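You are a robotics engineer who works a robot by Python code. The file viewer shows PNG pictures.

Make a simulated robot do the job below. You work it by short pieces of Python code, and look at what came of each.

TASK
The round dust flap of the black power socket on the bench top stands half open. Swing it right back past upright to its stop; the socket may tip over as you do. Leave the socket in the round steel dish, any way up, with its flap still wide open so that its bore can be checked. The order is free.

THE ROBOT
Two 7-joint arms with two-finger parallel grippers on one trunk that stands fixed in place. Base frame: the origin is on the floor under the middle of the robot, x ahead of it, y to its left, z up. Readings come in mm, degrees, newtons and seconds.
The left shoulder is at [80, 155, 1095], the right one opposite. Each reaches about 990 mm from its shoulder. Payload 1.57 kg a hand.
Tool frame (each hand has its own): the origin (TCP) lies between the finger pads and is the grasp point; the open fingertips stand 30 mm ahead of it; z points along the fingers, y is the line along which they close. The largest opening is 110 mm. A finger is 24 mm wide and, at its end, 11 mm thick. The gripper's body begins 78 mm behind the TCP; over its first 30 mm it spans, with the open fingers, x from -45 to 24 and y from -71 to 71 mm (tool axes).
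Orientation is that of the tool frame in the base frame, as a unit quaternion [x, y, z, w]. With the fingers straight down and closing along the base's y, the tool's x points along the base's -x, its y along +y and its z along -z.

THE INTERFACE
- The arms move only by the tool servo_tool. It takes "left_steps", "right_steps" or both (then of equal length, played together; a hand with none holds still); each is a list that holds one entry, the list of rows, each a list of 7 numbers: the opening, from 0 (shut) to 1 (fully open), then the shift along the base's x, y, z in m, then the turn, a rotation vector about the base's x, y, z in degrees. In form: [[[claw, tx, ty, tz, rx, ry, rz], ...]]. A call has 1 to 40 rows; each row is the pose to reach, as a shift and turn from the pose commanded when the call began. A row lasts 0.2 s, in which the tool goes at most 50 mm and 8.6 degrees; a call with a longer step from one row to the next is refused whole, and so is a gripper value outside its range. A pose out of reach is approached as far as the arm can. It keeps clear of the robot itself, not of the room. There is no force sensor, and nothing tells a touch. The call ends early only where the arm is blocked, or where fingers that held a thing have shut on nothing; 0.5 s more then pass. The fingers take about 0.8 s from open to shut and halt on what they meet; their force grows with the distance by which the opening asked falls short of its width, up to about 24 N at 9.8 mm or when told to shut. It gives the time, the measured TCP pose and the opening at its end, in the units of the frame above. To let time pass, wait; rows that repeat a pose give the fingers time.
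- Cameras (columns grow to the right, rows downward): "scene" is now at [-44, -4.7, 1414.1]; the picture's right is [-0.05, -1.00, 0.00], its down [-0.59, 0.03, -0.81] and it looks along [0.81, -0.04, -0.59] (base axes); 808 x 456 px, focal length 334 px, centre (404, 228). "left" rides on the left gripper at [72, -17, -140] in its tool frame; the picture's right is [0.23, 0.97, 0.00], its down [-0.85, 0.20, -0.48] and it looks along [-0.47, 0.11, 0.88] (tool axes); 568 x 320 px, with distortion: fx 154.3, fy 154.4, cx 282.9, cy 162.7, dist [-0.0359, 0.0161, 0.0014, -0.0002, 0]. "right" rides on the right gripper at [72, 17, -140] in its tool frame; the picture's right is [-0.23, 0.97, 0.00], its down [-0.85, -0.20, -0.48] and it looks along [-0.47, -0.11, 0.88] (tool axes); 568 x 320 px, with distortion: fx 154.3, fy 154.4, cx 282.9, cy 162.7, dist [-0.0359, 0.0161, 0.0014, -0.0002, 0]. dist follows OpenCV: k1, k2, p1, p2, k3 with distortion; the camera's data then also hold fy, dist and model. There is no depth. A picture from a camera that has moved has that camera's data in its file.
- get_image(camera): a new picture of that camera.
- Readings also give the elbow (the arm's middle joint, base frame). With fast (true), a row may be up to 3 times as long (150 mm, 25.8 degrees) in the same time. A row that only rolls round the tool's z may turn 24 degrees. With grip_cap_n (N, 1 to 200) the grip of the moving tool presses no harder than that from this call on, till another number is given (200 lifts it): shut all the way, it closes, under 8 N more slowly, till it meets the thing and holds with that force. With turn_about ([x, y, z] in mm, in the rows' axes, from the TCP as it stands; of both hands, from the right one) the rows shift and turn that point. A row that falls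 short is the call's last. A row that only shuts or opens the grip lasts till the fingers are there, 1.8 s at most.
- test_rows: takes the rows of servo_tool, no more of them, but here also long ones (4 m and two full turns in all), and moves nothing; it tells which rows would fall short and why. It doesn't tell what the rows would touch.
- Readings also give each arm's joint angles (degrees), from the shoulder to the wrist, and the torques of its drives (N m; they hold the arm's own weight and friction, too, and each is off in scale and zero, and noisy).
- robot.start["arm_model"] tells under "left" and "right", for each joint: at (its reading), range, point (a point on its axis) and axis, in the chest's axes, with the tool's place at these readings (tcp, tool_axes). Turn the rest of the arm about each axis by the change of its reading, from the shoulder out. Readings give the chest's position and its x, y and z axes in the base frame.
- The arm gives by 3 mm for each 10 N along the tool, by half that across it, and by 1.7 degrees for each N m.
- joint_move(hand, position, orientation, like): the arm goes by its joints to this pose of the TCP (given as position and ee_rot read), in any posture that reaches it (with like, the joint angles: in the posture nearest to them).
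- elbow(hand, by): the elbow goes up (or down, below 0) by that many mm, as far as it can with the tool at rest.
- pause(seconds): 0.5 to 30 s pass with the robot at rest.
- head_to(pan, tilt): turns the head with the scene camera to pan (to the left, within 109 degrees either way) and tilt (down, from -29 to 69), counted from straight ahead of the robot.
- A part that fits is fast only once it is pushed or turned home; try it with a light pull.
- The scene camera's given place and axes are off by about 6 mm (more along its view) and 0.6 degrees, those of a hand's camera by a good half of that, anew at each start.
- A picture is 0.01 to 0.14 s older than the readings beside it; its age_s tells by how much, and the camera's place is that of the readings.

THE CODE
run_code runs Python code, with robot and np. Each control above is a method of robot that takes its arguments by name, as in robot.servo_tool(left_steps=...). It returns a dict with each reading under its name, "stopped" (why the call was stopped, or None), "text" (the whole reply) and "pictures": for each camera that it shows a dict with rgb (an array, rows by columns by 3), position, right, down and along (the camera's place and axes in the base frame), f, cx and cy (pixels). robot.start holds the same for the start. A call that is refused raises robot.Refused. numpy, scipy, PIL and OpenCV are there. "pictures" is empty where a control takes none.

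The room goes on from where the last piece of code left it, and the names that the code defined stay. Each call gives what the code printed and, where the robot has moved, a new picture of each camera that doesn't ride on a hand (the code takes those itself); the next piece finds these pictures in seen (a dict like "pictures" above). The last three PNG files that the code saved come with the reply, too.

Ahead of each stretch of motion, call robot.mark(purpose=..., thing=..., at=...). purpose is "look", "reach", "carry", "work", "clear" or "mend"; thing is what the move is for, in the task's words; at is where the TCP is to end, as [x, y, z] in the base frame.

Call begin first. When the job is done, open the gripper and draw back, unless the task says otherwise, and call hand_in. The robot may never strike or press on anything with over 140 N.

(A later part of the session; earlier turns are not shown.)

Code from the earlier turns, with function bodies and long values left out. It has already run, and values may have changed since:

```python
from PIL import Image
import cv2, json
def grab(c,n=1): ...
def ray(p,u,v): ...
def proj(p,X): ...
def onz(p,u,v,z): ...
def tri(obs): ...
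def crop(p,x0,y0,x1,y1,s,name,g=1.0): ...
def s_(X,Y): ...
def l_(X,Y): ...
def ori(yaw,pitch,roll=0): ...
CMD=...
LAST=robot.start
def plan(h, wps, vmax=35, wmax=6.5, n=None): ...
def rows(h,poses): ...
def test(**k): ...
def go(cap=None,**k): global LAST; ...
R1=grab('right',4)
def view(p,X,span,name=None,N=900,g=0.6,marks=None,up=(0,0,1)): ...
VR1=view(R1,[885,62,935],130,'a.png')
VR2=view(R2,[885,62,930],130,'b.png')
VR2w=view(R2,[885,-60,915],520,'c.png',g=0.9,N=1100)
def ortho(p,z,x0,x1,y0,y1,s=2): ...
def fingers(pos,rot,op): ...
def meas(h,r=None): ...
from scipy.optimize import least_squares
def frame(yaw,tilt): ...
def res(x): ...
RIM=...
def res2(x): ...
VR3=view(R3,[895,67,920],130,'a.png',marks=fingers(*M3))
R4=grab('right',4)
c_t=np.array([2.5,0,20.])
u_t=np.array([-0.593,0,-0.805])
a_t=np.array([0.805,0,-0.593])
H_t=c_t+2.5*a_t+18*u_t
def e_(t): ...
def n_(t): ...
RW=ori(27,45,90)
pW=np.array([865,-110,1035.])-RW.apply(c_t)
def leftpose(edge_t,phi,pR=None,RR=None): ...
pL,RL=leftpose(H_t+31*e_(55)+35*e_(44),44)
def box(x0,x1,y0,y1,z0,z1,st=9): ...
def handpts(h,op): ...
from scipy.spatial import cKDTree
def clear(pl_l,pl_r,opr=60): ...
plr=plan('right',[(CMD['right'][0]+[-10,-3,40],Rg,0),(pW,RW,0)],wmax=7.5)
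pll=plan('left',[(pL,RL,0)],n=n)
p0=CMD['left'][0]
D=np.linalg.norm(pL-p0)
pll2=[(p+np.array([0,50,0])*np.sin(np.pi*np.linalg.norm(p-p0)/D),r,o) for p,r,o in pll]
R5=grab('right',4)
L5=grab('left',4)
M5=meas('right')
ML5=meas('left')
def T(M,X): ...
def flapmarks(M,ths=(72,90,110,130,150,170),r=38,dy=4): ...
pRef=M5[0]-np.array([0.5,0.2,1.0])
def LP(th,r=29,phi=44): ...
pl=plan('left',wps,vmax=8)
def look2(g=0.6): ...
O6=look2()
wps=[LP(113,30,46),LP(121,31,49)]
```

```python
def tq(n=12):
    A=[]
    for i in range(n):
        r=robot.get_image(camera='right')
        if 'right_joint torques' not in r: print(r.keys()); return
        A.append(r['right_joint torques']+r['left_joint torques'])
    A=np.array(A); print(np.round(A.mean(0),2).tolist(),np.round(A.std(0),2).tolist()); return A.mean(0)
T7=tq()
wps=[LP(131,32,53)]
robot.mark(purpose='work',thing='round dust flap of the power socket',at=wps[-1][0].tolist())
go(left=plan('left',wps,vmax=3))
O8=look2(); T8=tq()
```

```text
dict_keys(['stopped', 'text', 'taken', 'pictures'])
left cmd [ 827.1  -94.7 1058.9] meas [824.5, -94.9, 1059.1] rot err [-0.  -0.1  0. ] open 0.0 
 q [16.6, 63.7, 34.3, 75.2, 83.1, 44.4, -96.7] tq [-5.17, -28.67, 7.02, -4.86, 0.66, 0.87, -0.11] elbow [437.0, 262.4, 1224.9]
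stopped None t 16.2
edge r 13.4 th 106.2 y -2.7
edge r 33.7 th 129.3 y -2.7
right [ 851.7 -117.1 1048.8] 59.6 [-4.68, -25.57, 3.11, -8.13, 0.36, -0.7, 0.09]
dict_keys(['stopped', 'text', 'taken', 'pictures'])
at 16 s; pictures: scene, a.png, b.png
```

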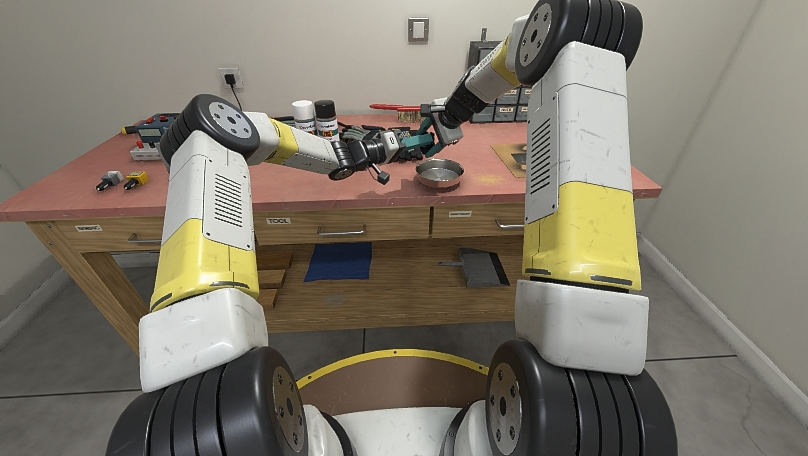

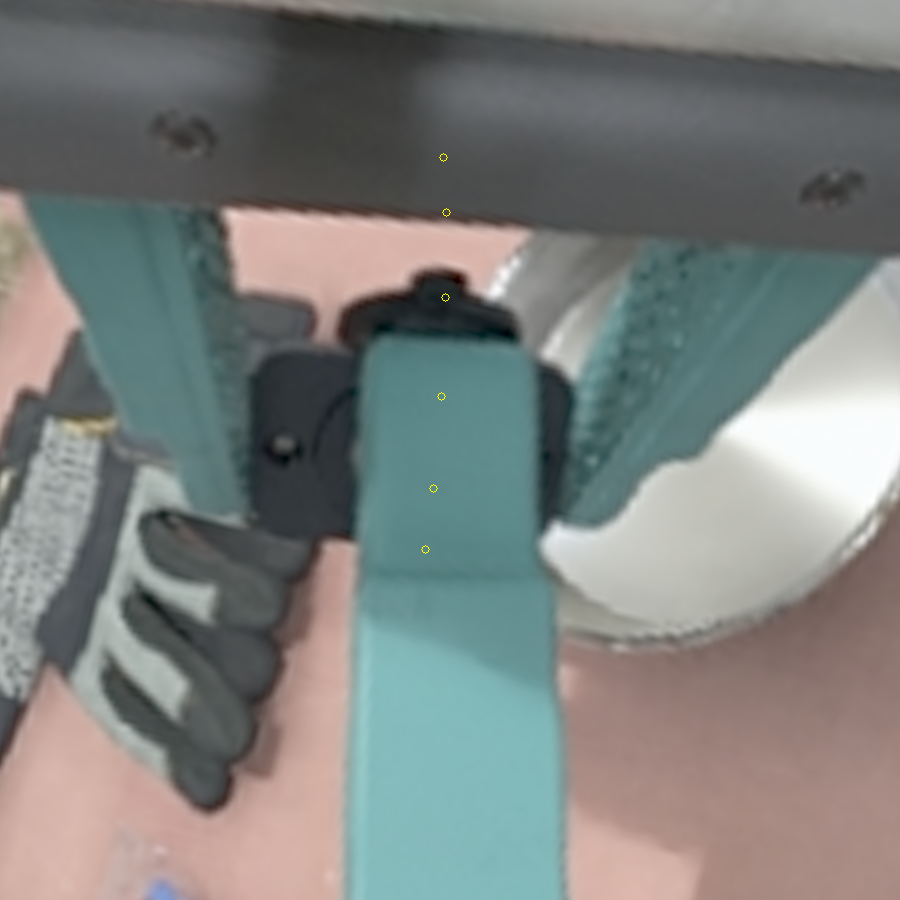

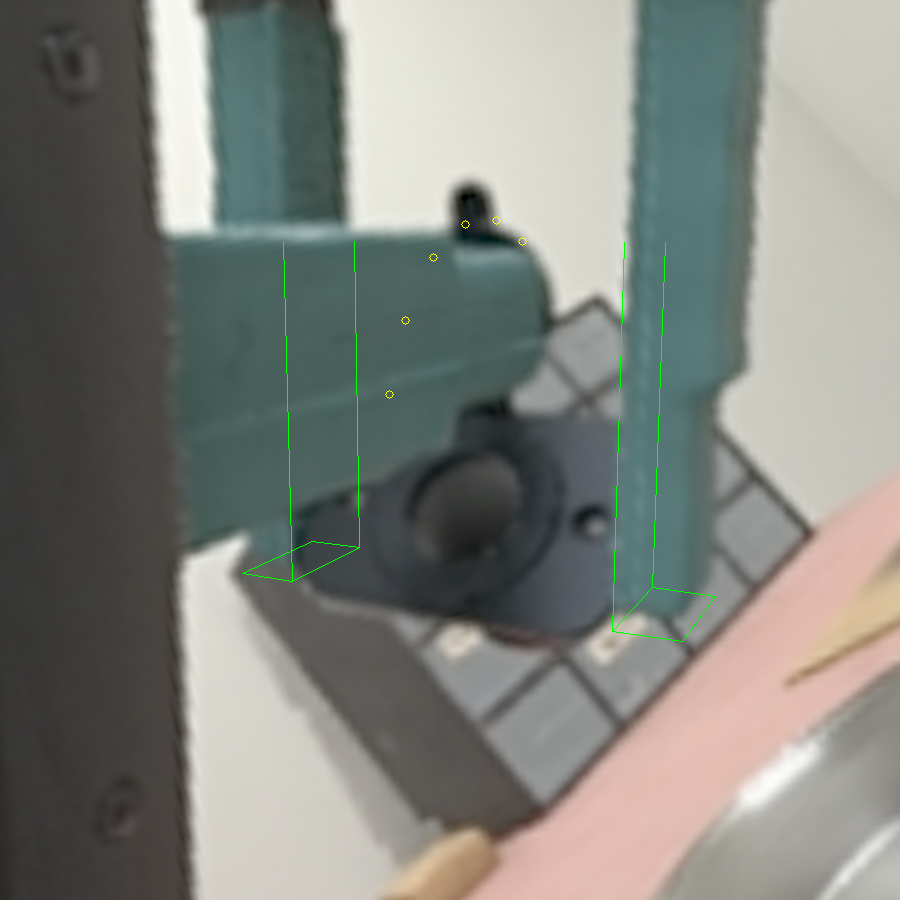

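```python
def bodyclear(A):
    hl=handpts('left',0);hl=hl[hl[:,2]<-77]; hr=handpts('right',60)
    return round(cKDTree(A[0]+A[1].apply(hl)).query(pW+RW.apply(hr))[0].min())
def LPlow(th,r,phi):
    p,R=leftpose(H_t+r*e_(th)+22*n_(phi)+[0,1,0],phi,pRef); return (p,R,0)
print(bodyclear(LP(131,32,53)),bodyclear(LP(143,38,53)),bodyclear(LPlow(160,22,53)),bodyclear(LPlow(180,22,53)))
wps=[LPlow(143,17,53)]
if bodyclear(wps[-1])>15:
    robot.mark(purpose='work',thing='round dust flap of the power socket',at=wps[-1][0].tolist())
    go(left=plan('left',wps,vmax=4))
    O9=look2()
```

```text
42 33 27 31
left cmd [ 825.8 -102.8 1065.1] meas [825.6, -102.4, 1066.3] rot err [ 0.  -0.1  0.1] open 0.0 
 q [15.9, 63.2, 34.6, 75.2, 83.5, 43.6, -96.5] tq [-5.41, -28.9, 6.63, -5.1, 0.6, 0.87, -0.05] elbow [434.1, 259.6, 1231.2]
stopped None t 17.2
edge r 17.5 th 140.0 y 0.7
edge r 39.5 th 141.7 y 0.6
right [ 851.8 -117.2 1048.8] 59.6 [-4.95, -25.46, 3.19, -8.09, 0.37, -0.64, 0.04]
at 17 s; pictures: scene, a.png, b.png
```

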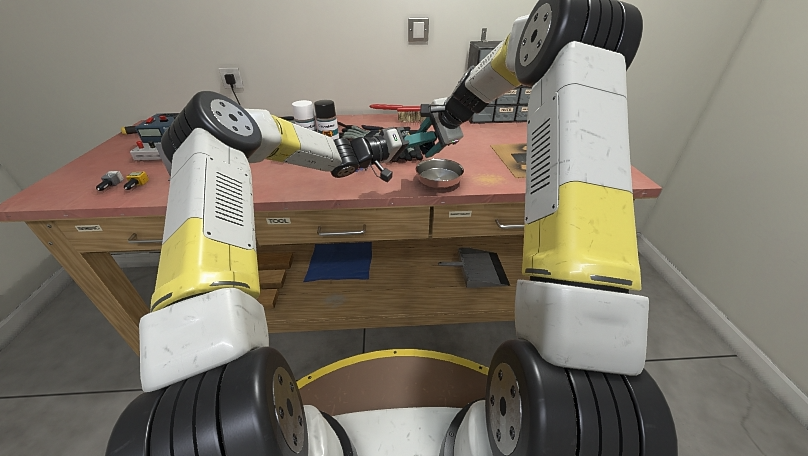

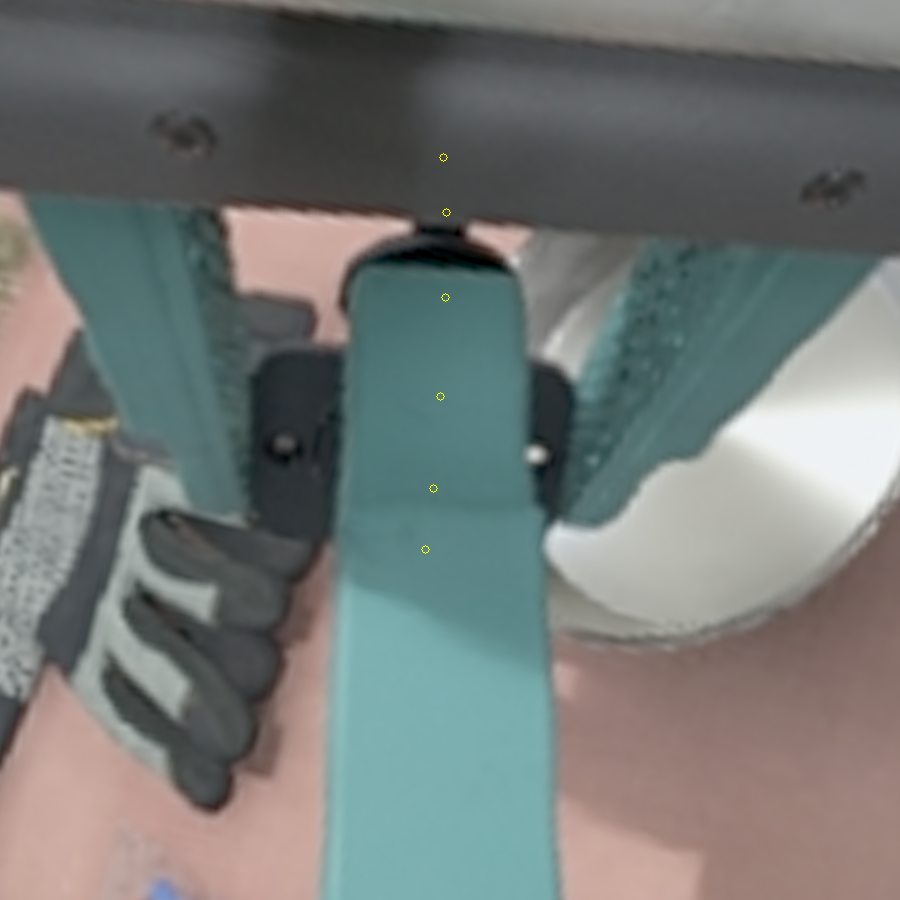

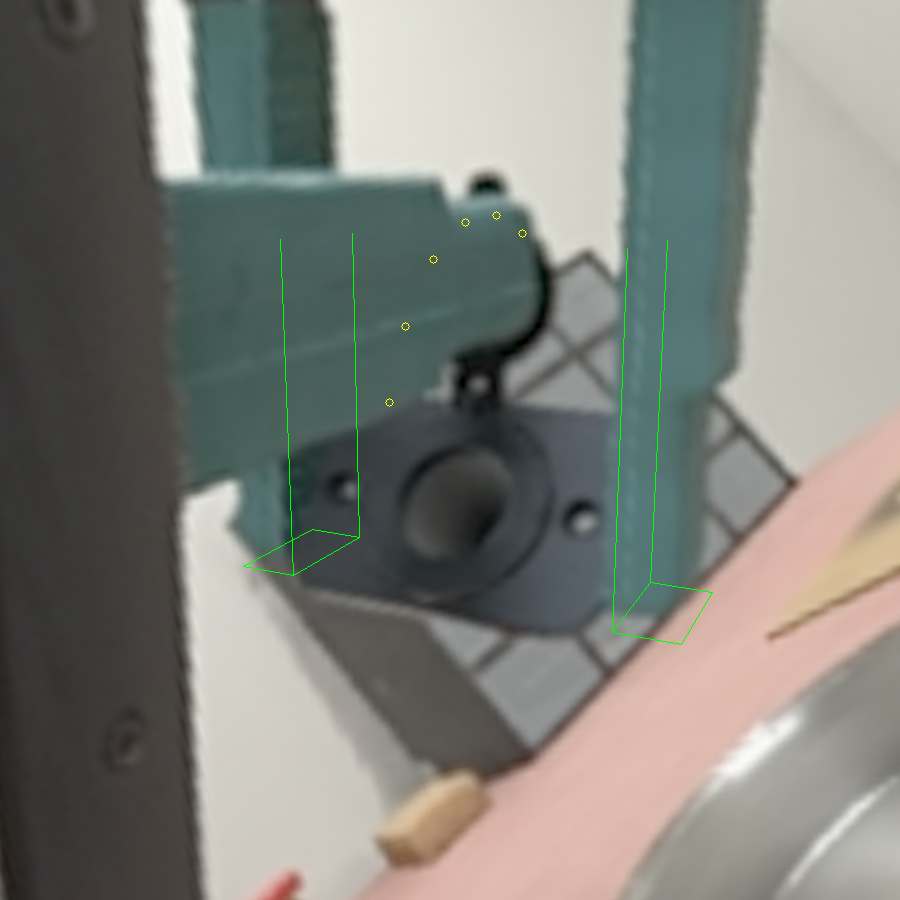

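```python
def shift(Oa,Ob,box_=(255,420,310,475)):
    x0,y0,x1,y1=box_; A=Oa[2]['rgb'].mean(2).astype(np.float32);B=Ob[2]['rgb'].mean(2).astype(np.float32)
    m=cv2.matchTemplate(B[y0-30:y1+30,x0-30:x1+30],A[y0:y1,x0:x1],cv2.TM_CCOEFF_NORMED); _,s,_,l=cv2.minMaxLoc(m); return (l[0]-30)/6,(l[1]-30)/6,round(s,2)
def sh(O): print('hole',shift(O6,O),'top',shift(O6,O,(275,335,315,375)),'bottom',shift(O6,O,(275,515,325,550)))
sh(O9)
wps=[LPlow(157,24,53)]
robot.mark(purpose='work',thing='round dust flap of the power socket',at=wps[-1][0].tolist())
go(left=plan('left',wps,vmax=4))
O10=look2(); sh(O10)
```

```text
hole (0.0, 0.0, 0.99) top (0.16666666666666666, 0.0, 1.0) bottom (0.3333333333333333, 0.16666666666666666, 0.97)
left cmd [ 824.4 -109.9 1069.6] meas [824.5, -106.7, 1068.2] rot err [ 0.4 -0.2  0.2] open 0.0 
 q [15.7, 62.7, 34.9, 75.8, 84.1, 42.8, -96.9] tq [-9.07, -29.59, 9.42, -4.14, 0.7, 1.56, -0.14] elbow [439.1, 256.1, 1234.1]
stopped None t 18.1
edge r 19.3 th 141.1 y 0.0
edge r 41.3 th 142.3 y -0.1
right [ 852.2 -120.4 1049.7] 59.6 [-7.09, -23.73, 5.12, -6.47, 0.66, -0.15, 0.06]
hole (-0.16666666666666666, 0.0, 0.99) top (0.3333333333333333, -0.16666666666666666, 0.99) bottom (0.16666666666666666, 0.16666666666666666, 0.91)
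at 18 s; pictures: scene, a.png, b.png
```

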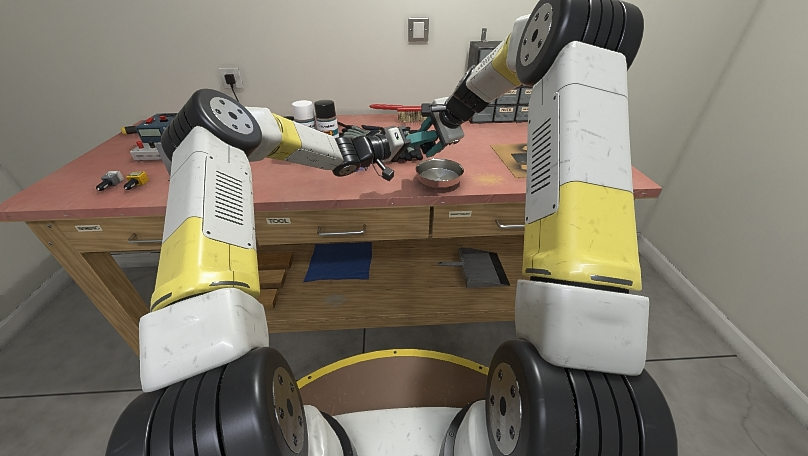

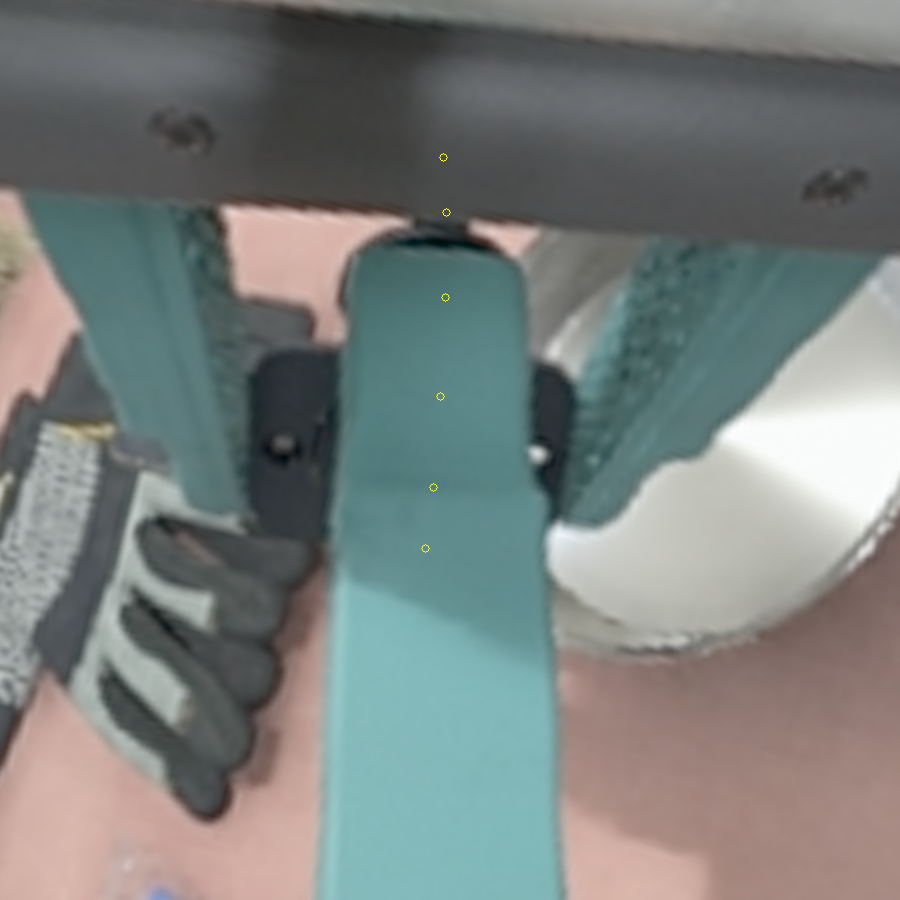

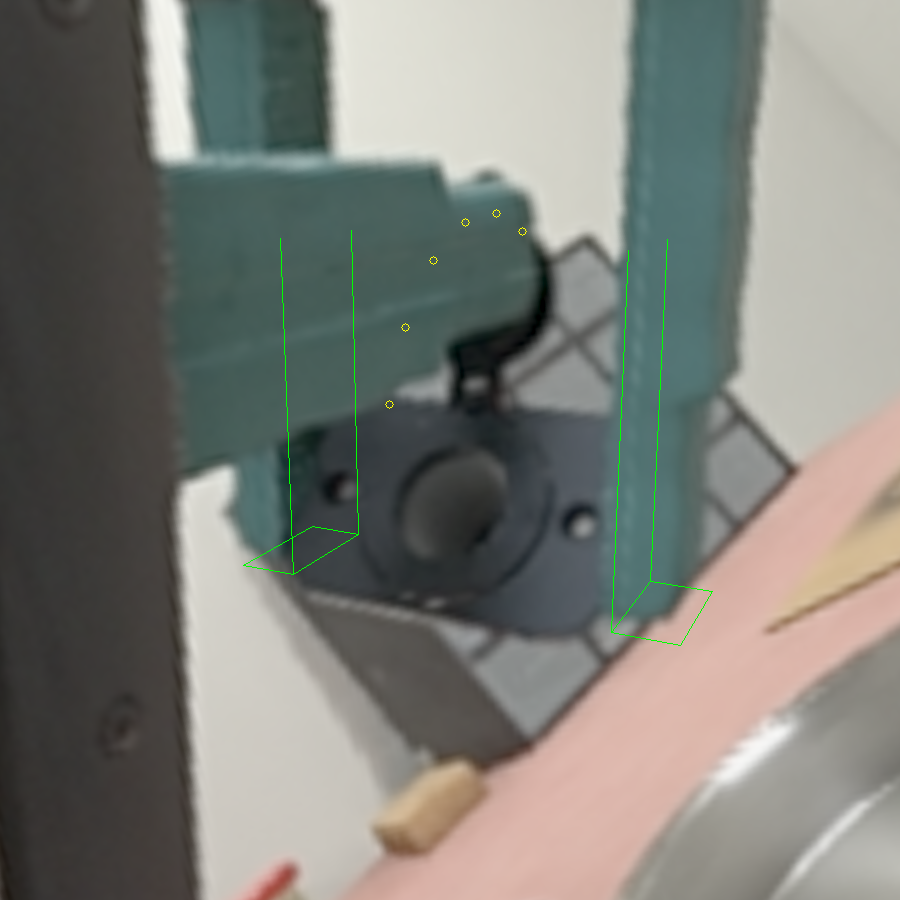

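```python
p,R,_=CMD['left']; zL=R.apply([0,0,1])
wps=[(p-45*zL,R,0),(p-130*zL+np.array([-40,40,0]),R,0)]
print(wps[-1][0])
pl=plan('left',wps,vmax=28); test(left=pl)
robot.mark(purpose='clear',thing='round dust flap of the power socket',at=wps[-1][0].tolist())
go(left=pl)
O11=look2(); sh(O11)
crop(O11[0],0,0,568,320,2,'c.png')
```

```text
[ 726.3   46.4 1068.6]
every row is in reach
left cmd [ 726.3   46.4 1068.6] meas [723.4, 46.5, 1067.7] rot err [ 0.  -0.1  0.1] open 0.0 
 q [35.8, 50.9, 34.7, 98.4, 81.6, 54.1, -103.1] tq [-5.18, -23.99, 6.6, -4.09, 0.63, 1.01, -0.07] elbow [357.0, 359.8, 1287.3]
stopped None t 20.6
edge r 182.8 th 65.2 y -15.0
edge r 188.6 th 71.7 y -15.1
right [ 852.  -116.  1047.8] 59.6 [-4.69, -26.15, 3.45, -8.34, 0.34, -0.6, 0.05]
hole (-0.8333333333333334, -0.8333333333333334, 0.98) top (-1.0, -1.0, 0.99) bottom (-1.0, -0.5, 0.98)
at 21 s; pictures: scene, a.png, b.png, c.png
```

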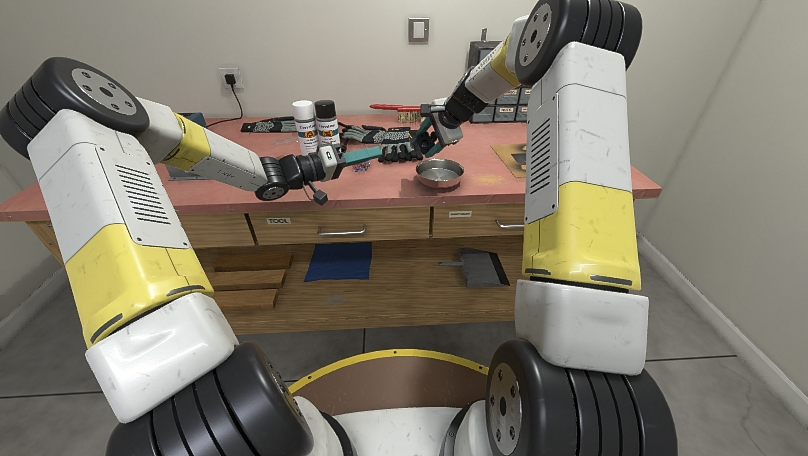

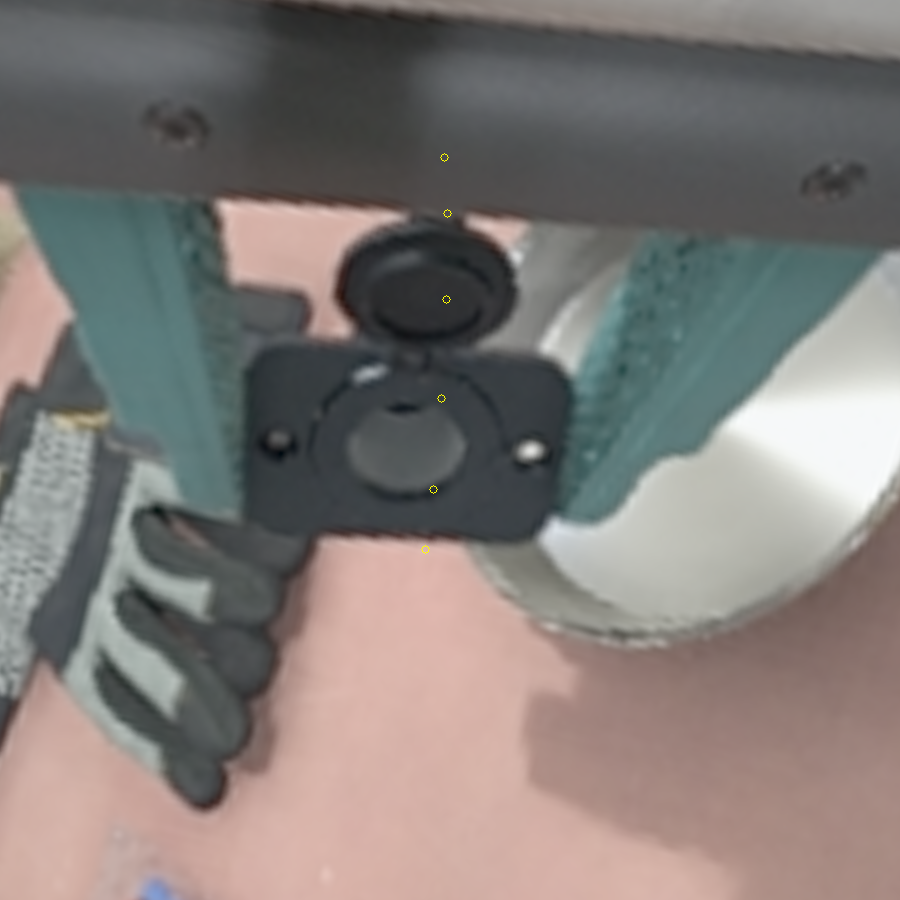

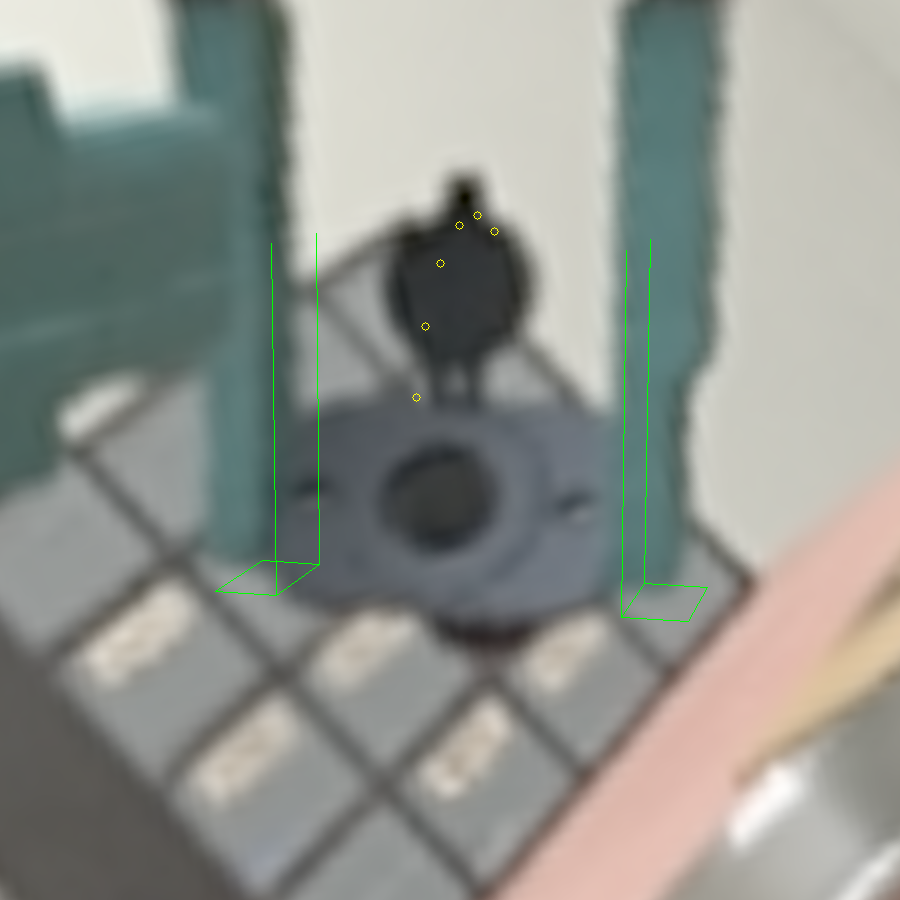

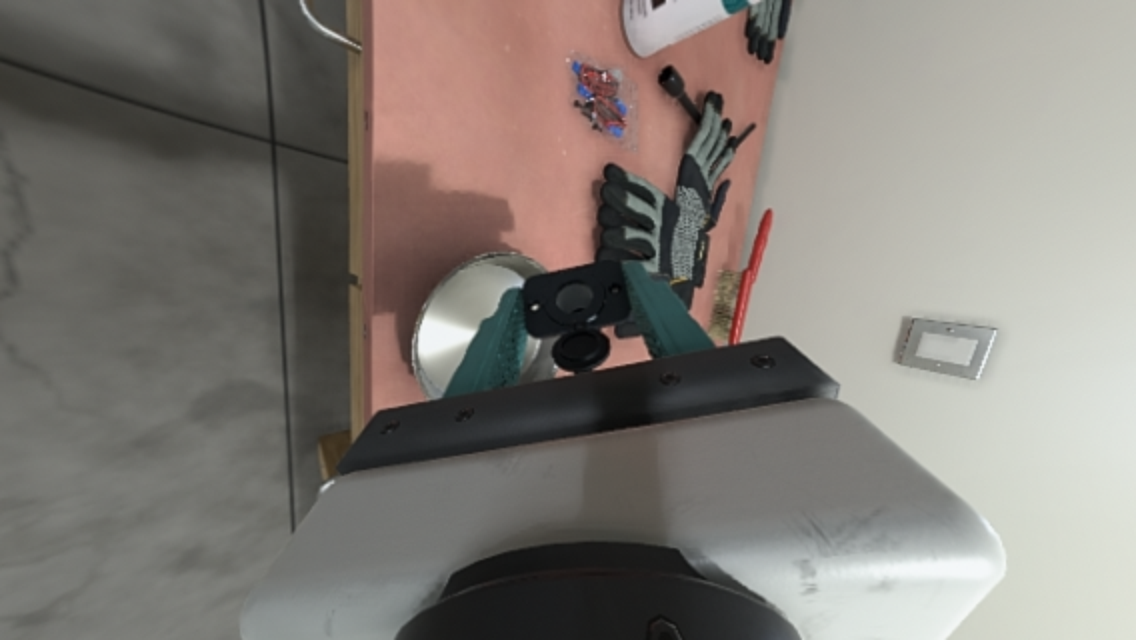

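```python
A=np.hstack([O[0]['rgb'][125:195,255:325] for O in (O9,O10,O11)])
Image.fromarray((255*(A/255)**.6).astype(np.uint8)).resize((210*7,70*7),Image.BICUBIC).save('a.png')
VD=view(O11[0],[885,-158,920],220,'b.png',g=0.9)
VD1=view(R1,[885,-158,920],200,'c.png',g=0.9)
print('barrel rear',tri([(VR2,390,247),(VR3,432,252),(VR1,520,345)]))
```

```text
barrel rear (array([950.6,  78.1, 917.2]), [1.3, 2.1, 1.1])
at 21 s; pictures: a.png, b.png, c.png
```

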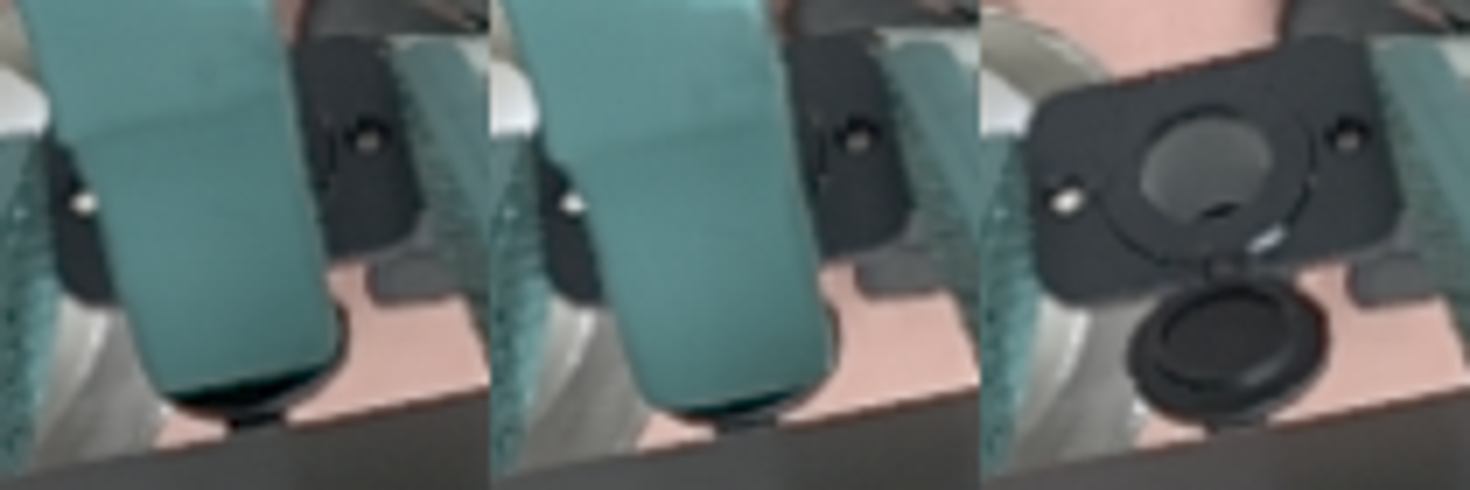

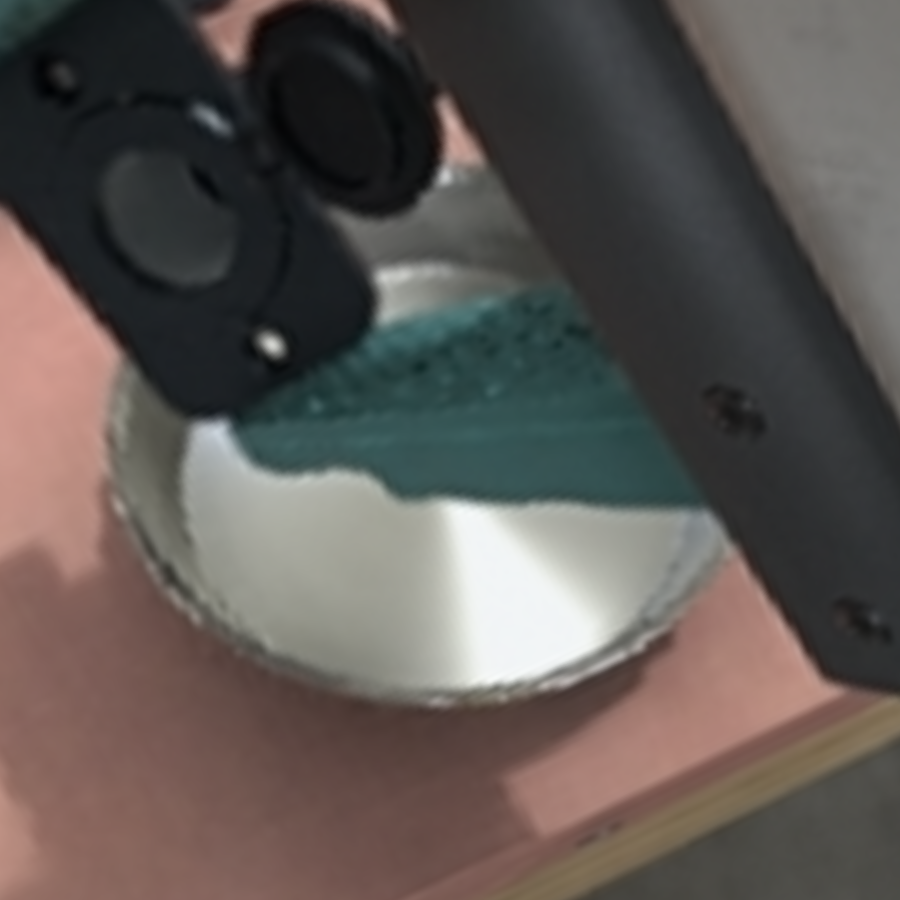

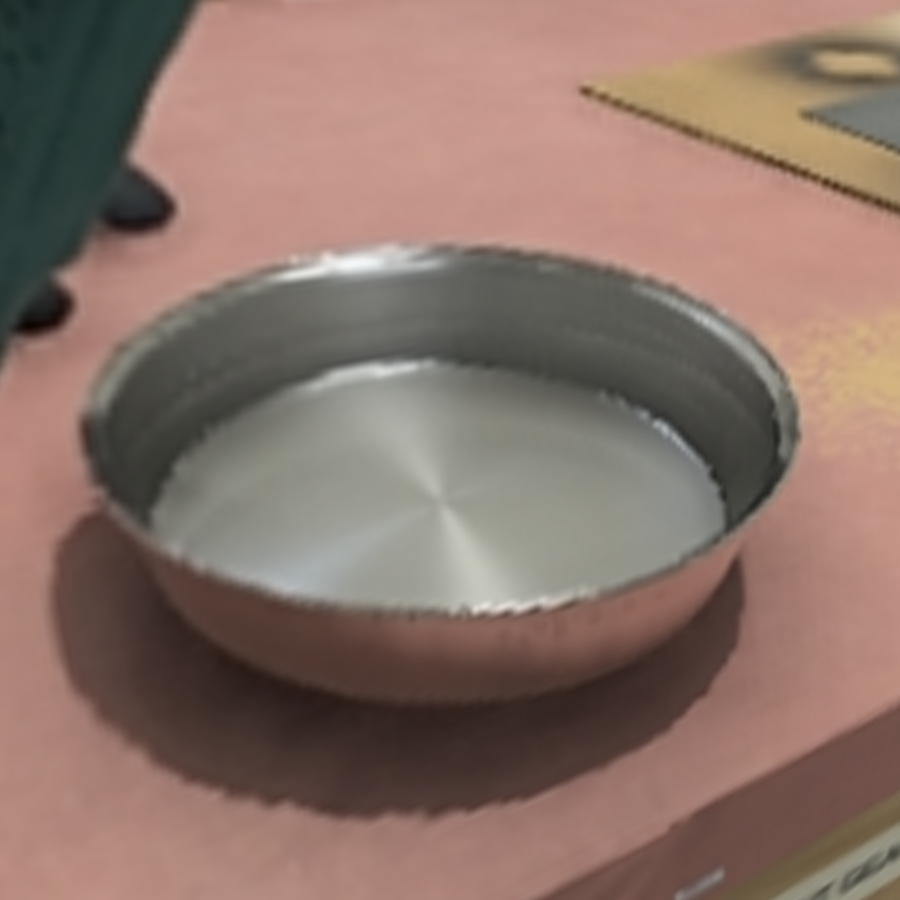

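```python
def fix(V,R): 
    V=dict(V); V['position']=V['position']+R.apply([-1,-3.5,0]); return V
D1=fix(VD1,ori(15,50)); D2=fix(VR2w,ori(12,63)); D3=fix(VD,RW)
RIM=[(D1,[(80,430),(150,320),(430,244),(640,275),(800,425),(700,560),(450,618),(200,577)]),(D2,RIM[1][1]),(D3,[(105,440),(160,592),(300,684),(460,708),(620,665),(725,560),(450,165)])]
s2=least_squares(res2,[890,-160,935,75]); print(s2.x,s2.fun)
print('centre',tri([(D1,441,504),(D2,697,494),(D3,441,474)]))
for z in (903,907): print([np.linalg.norm(onz(V,*q,z)[:2]-s2.x[:2]).round(1) for V,q in [(D1,(152,515)),(D1,(420,362)),(D1,(725,510)),(D3,(182,480)),(D3,(430,263))]])
Rp=ori(5,63); f=np.array([np.cos(np.radians(5)),np.sin(np.radians(5)),0])
cp=np.r_[s2.x[:2],0]-15*f; pp=cp-Rp.apply(c_t); pp[2]=937.5+3
print(pp)
plr=plan('right',[(pp+[-5,0,60],Rp,0),(pp+[0,0,12],Rp,0)],vmax=25,wmax=7.5); print(len(plr)); test(right=plr+[(pp,Rp,0)]); clear([CMD['left']]*len(plr),plr)
```

```text
[ 885.2 -157.7  938.    74.9] [-0.4  0.4  1.5  0.8 -0.1  0.3  0.4  1.3 -1.1 -1.7 -1.2  0.4 -1.2 -0.6
  0.4  1.1 -0.4 -0.8  0.6  0.6 -0.5 -0.4  0.2 -1.1  1.4]
centre (array([ 882.7, -156.5,  911.1]), [0.8, 1.7, 1.1])
[np.float64(66.3), np.float64(76.2), np.float64(65.8), np.float64(65.4), np.float64(73.3)]
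[np.float64(64.7), np.float64(68.9), np.float64(64.2), np.float64(64.4), np.float64(69.7)]
[ 863.4 -159.6  940.5]
15
every row is in reach
102 zmin 993 993 | 103 zmin 993 991 | 102 zmin 993 987 | 99 zmin 993 983 | 99 zmin 993 979 | 100 zmin 993 976 | 103 zmin 993 974 | 108 zmin 993 972 | 115 zmin 993 970 | 123 zmin 993 969 | 121 zmin 993 969 | 119 zmin 993 957 | 119 zmin 993 937 | 119 zmin 993 924 | 119 zmin 993 920 |
at 21 s; pictures: scene
```

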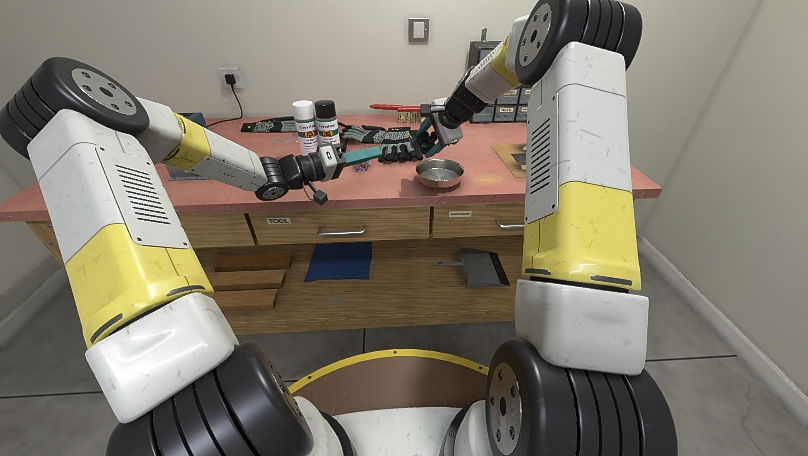

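```python
cp=np.array([884.5,-157.5,0])-17*f; pp=cp-Rp.apply(c_t); pp[2]=947.5
plr=plan('right',[(pp+[-5,0,55],Rp,0),(pp+[0,0,6],Rp,0)],vmax=18,wmax=7.5)
robot.mark(purpose='carry',thing='black power socket into the round steel dish',at=pp.tolist())
go(right=plr)
R12=grab('right',4); L12=grab('left',4); M12=meas('right')
V12=view(R12,[880,-157,925],180,'a.png',g=0.8)
VL12=view(L12,[880,-157,935],200,'b.png',g=0.8)
```

```text
right cmd [ 860.7 -159.6  953.5] meas [859.0, -159.7, 953.4] rot err [ 0.   0.  -0.3] open 59.6 
 q [-0.2, 53.5, -0.5, 63.5, -9.3, 36.2, -0.7] tq [-5.4, -27.81, 2.11, -8.49, 0.07, -0.63, 0.07] elbow [418.7, -184.0, 1295.4]
stopped None t 24.2
at 24 s; pictures: scene, a.png, b.png
```

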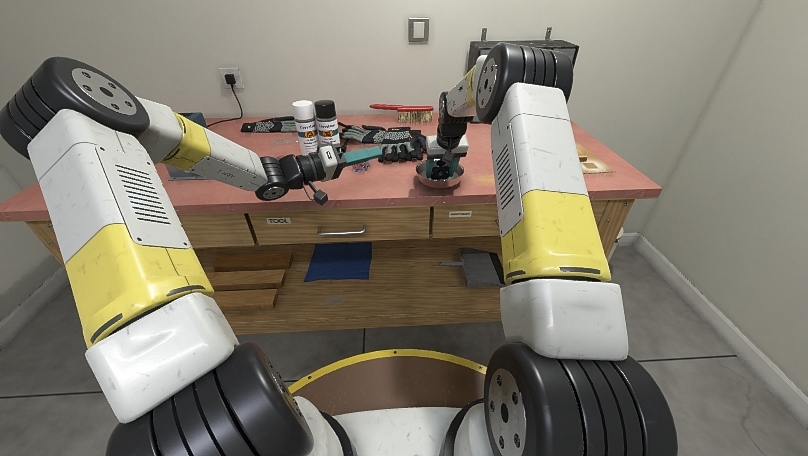

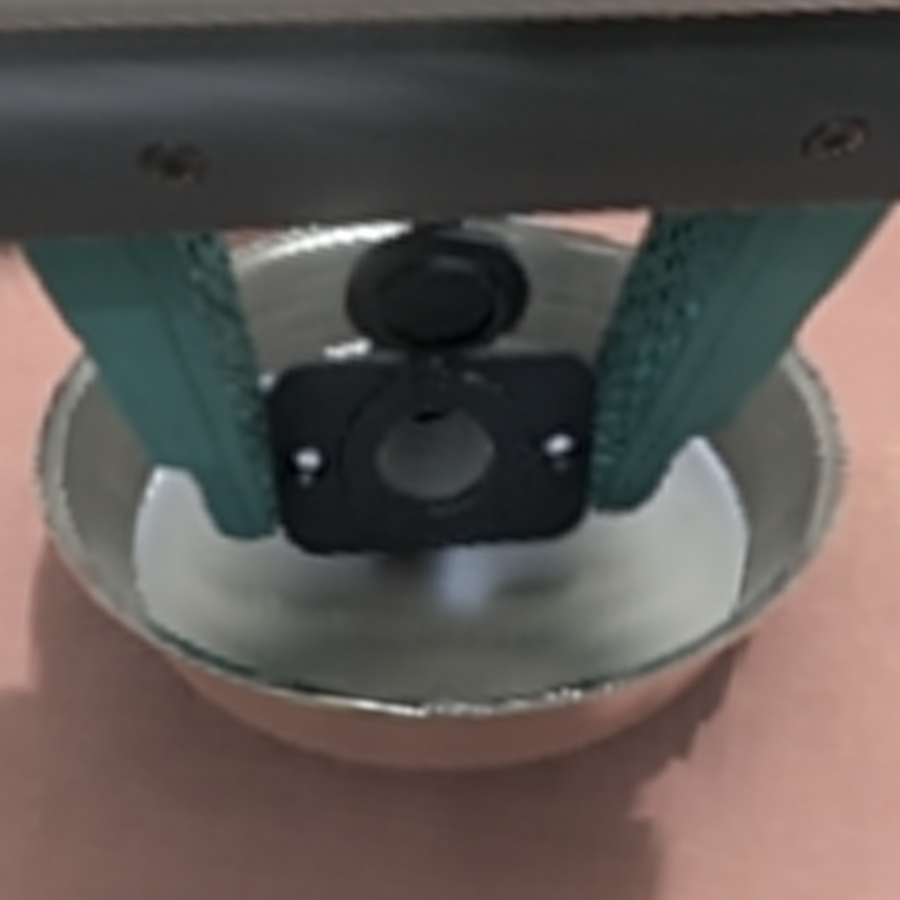

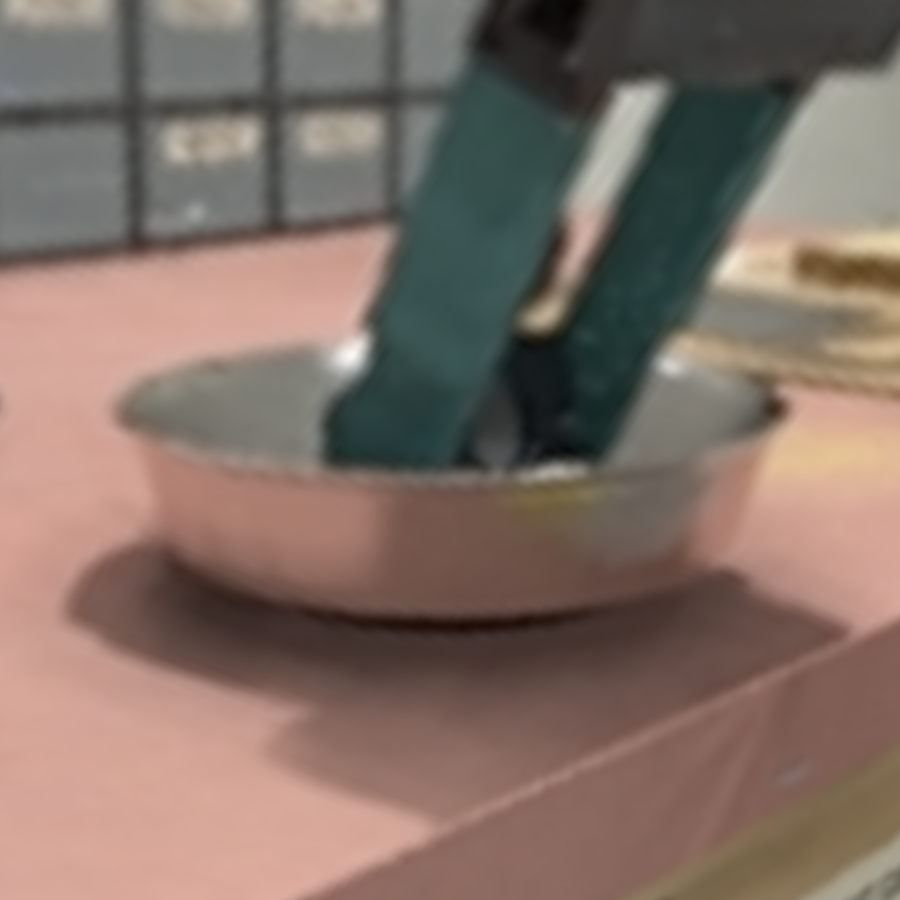

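```python
pp[2]=946.0
robot.mark(purpose='carry',thing='black power socket into the round steel dish',at=pp.tolist())
go(right=plan('right',[(pp,Rp,0)],vmax=3.2))
R13=grab('right',4); M13=meas('right')
V13=view(R13,[880,-157,925],180,'a.png',g=0.8)
A=np.hstack([O['rgb'][115:195,250:330] for O in (R4,R12,R13)])
Image.fromarray((255*(A/255)**.6).astype(np.uint8)).resize((240*6,80*6),Image.BICUBIC).save('b.png')
```

```text
right cmd [ 860.7 -159.6  946. ] meas [859.2, -157.1, 952.6] rot err [ 0.2 -0.2 -0.2] open 59.6 
 q [-0.2, 53.5, -0.5, 63.8, -9.3, 35.6, -0.7] tq [-3.21, -19.98, 0.91, -5.08, -0.09, -0.24, 0.03] elbow [418.7, -184.0, 1295.4]
stopped None t 24.9
at 25 s; pictures: scene, a.png, b.png
```

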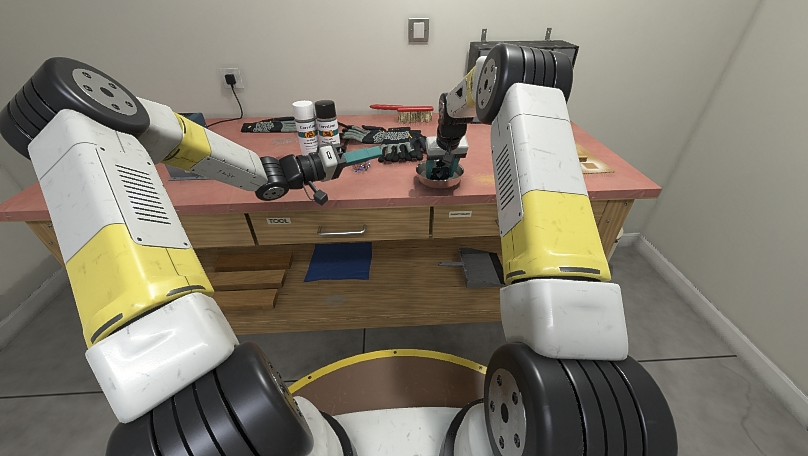

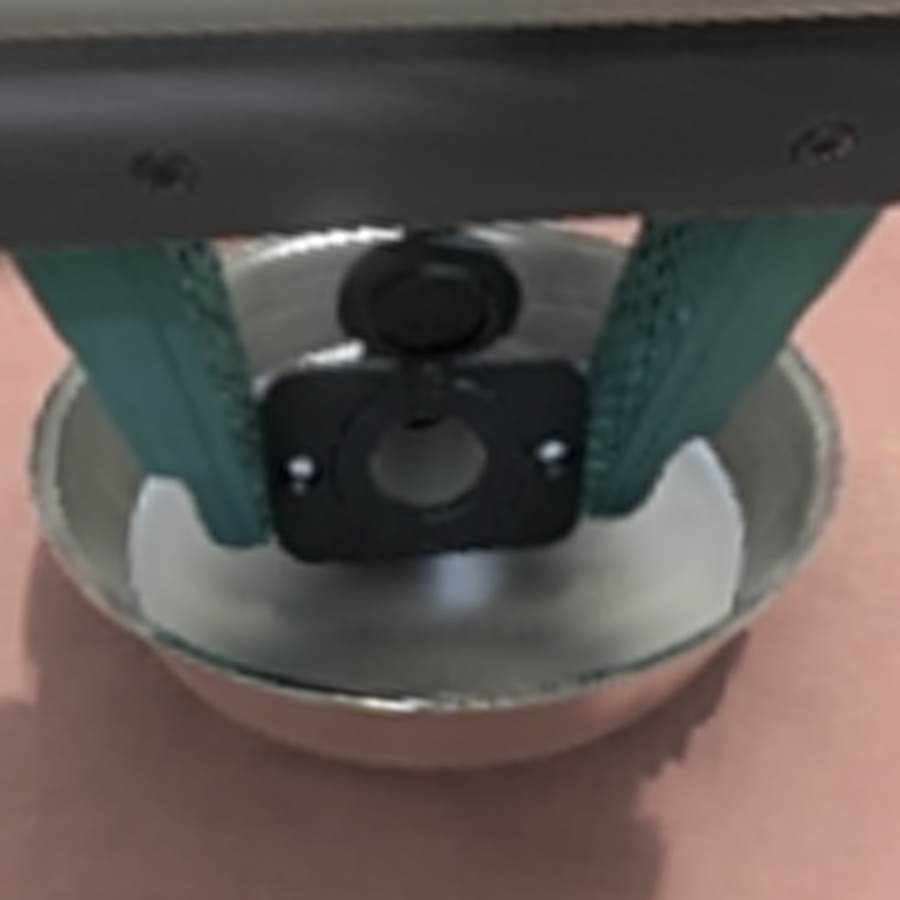

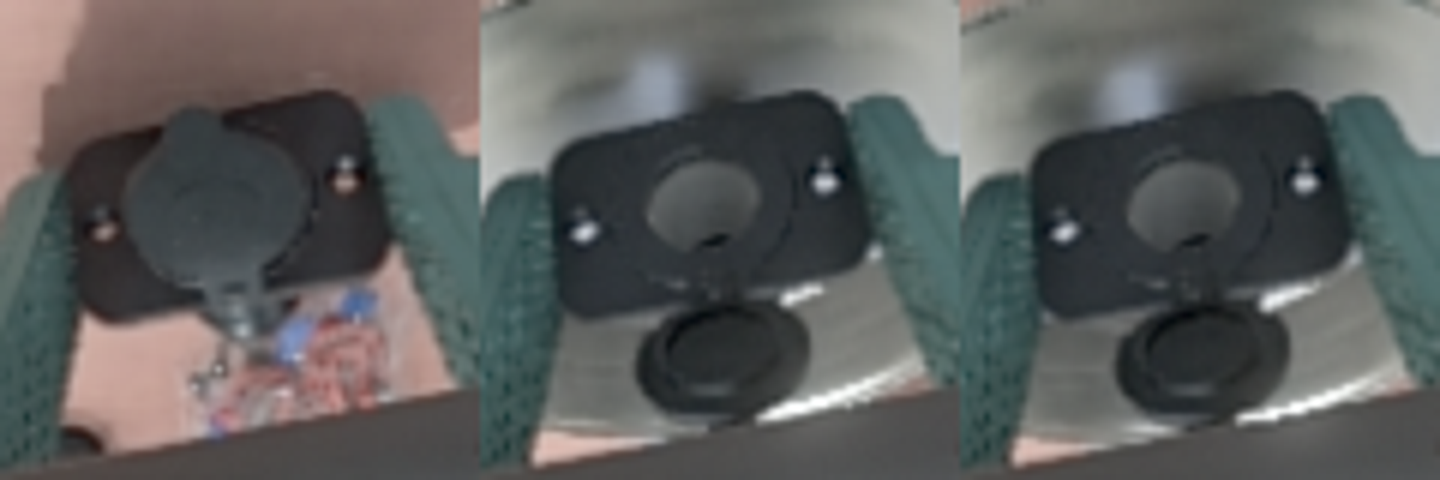

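```python
pq=pp.copy(); pq[2]=951.5; pq[1]+=0.5
pend=pq-120*Rp.apply([0,0,1])+[-15,0,0]
robot.mark(purpose='clear',thing='black power socket',at=pend.tolist())
r=go(right=[(pq,Rp,0.0)]+[(pq,Rp,0.68)]*3)
R14=grab('right',3); view(R14,[880,-157,925],180,'a.png',g=0.8)
if r['right_opening']>70 and not r['stopped']:
    go(right=plan('right',[(pq-60*Rp.apply([0,0,1])+[8,0,0],Rp,0.68),(pend,Rp,0.8)],vmax=22))
    R15=grab('right',4); L15=grab('left',4)
    V15=view(R15,[880,-157,925],180,'b.png',g=0.8); VL15=view(L15,[880,-157,935],180,'c.png',g=0.8)
```

```text
right cmd [ 860.7 -159.1  951.5] meas [859.4, -158.2, 951.1] rot err [ 0.2 -0.1 -0.2] open 74.2 
 q [-0.2, 53.5, -0.6, 63.9, -9.4, 35.6, -0.6] tq [-4.97, -27.61, 1.97, -8.13, -0.06, -0.58, 0.04] elbow [417.7, -188.4, 1295.1]
stopped None t 26.4
right cmd [ 791.5 -163.8 1058.4] meas [790.0, -163.7, 1059.4] rot err [ 0.   0.  -0.3] open 86.8 
 q [-1.7, 36.2, -1.0, 78.4, -9.4, 38.7, 0.1] tq [-4.11, -23.01, 2.24, -8.72, 0.11, -0.45, -0.01] elbow [343.0, -194.0, 1385.9]
stopped None t 28.5
at 28 s; pictures: scene, a.png, b.png, c.png
```

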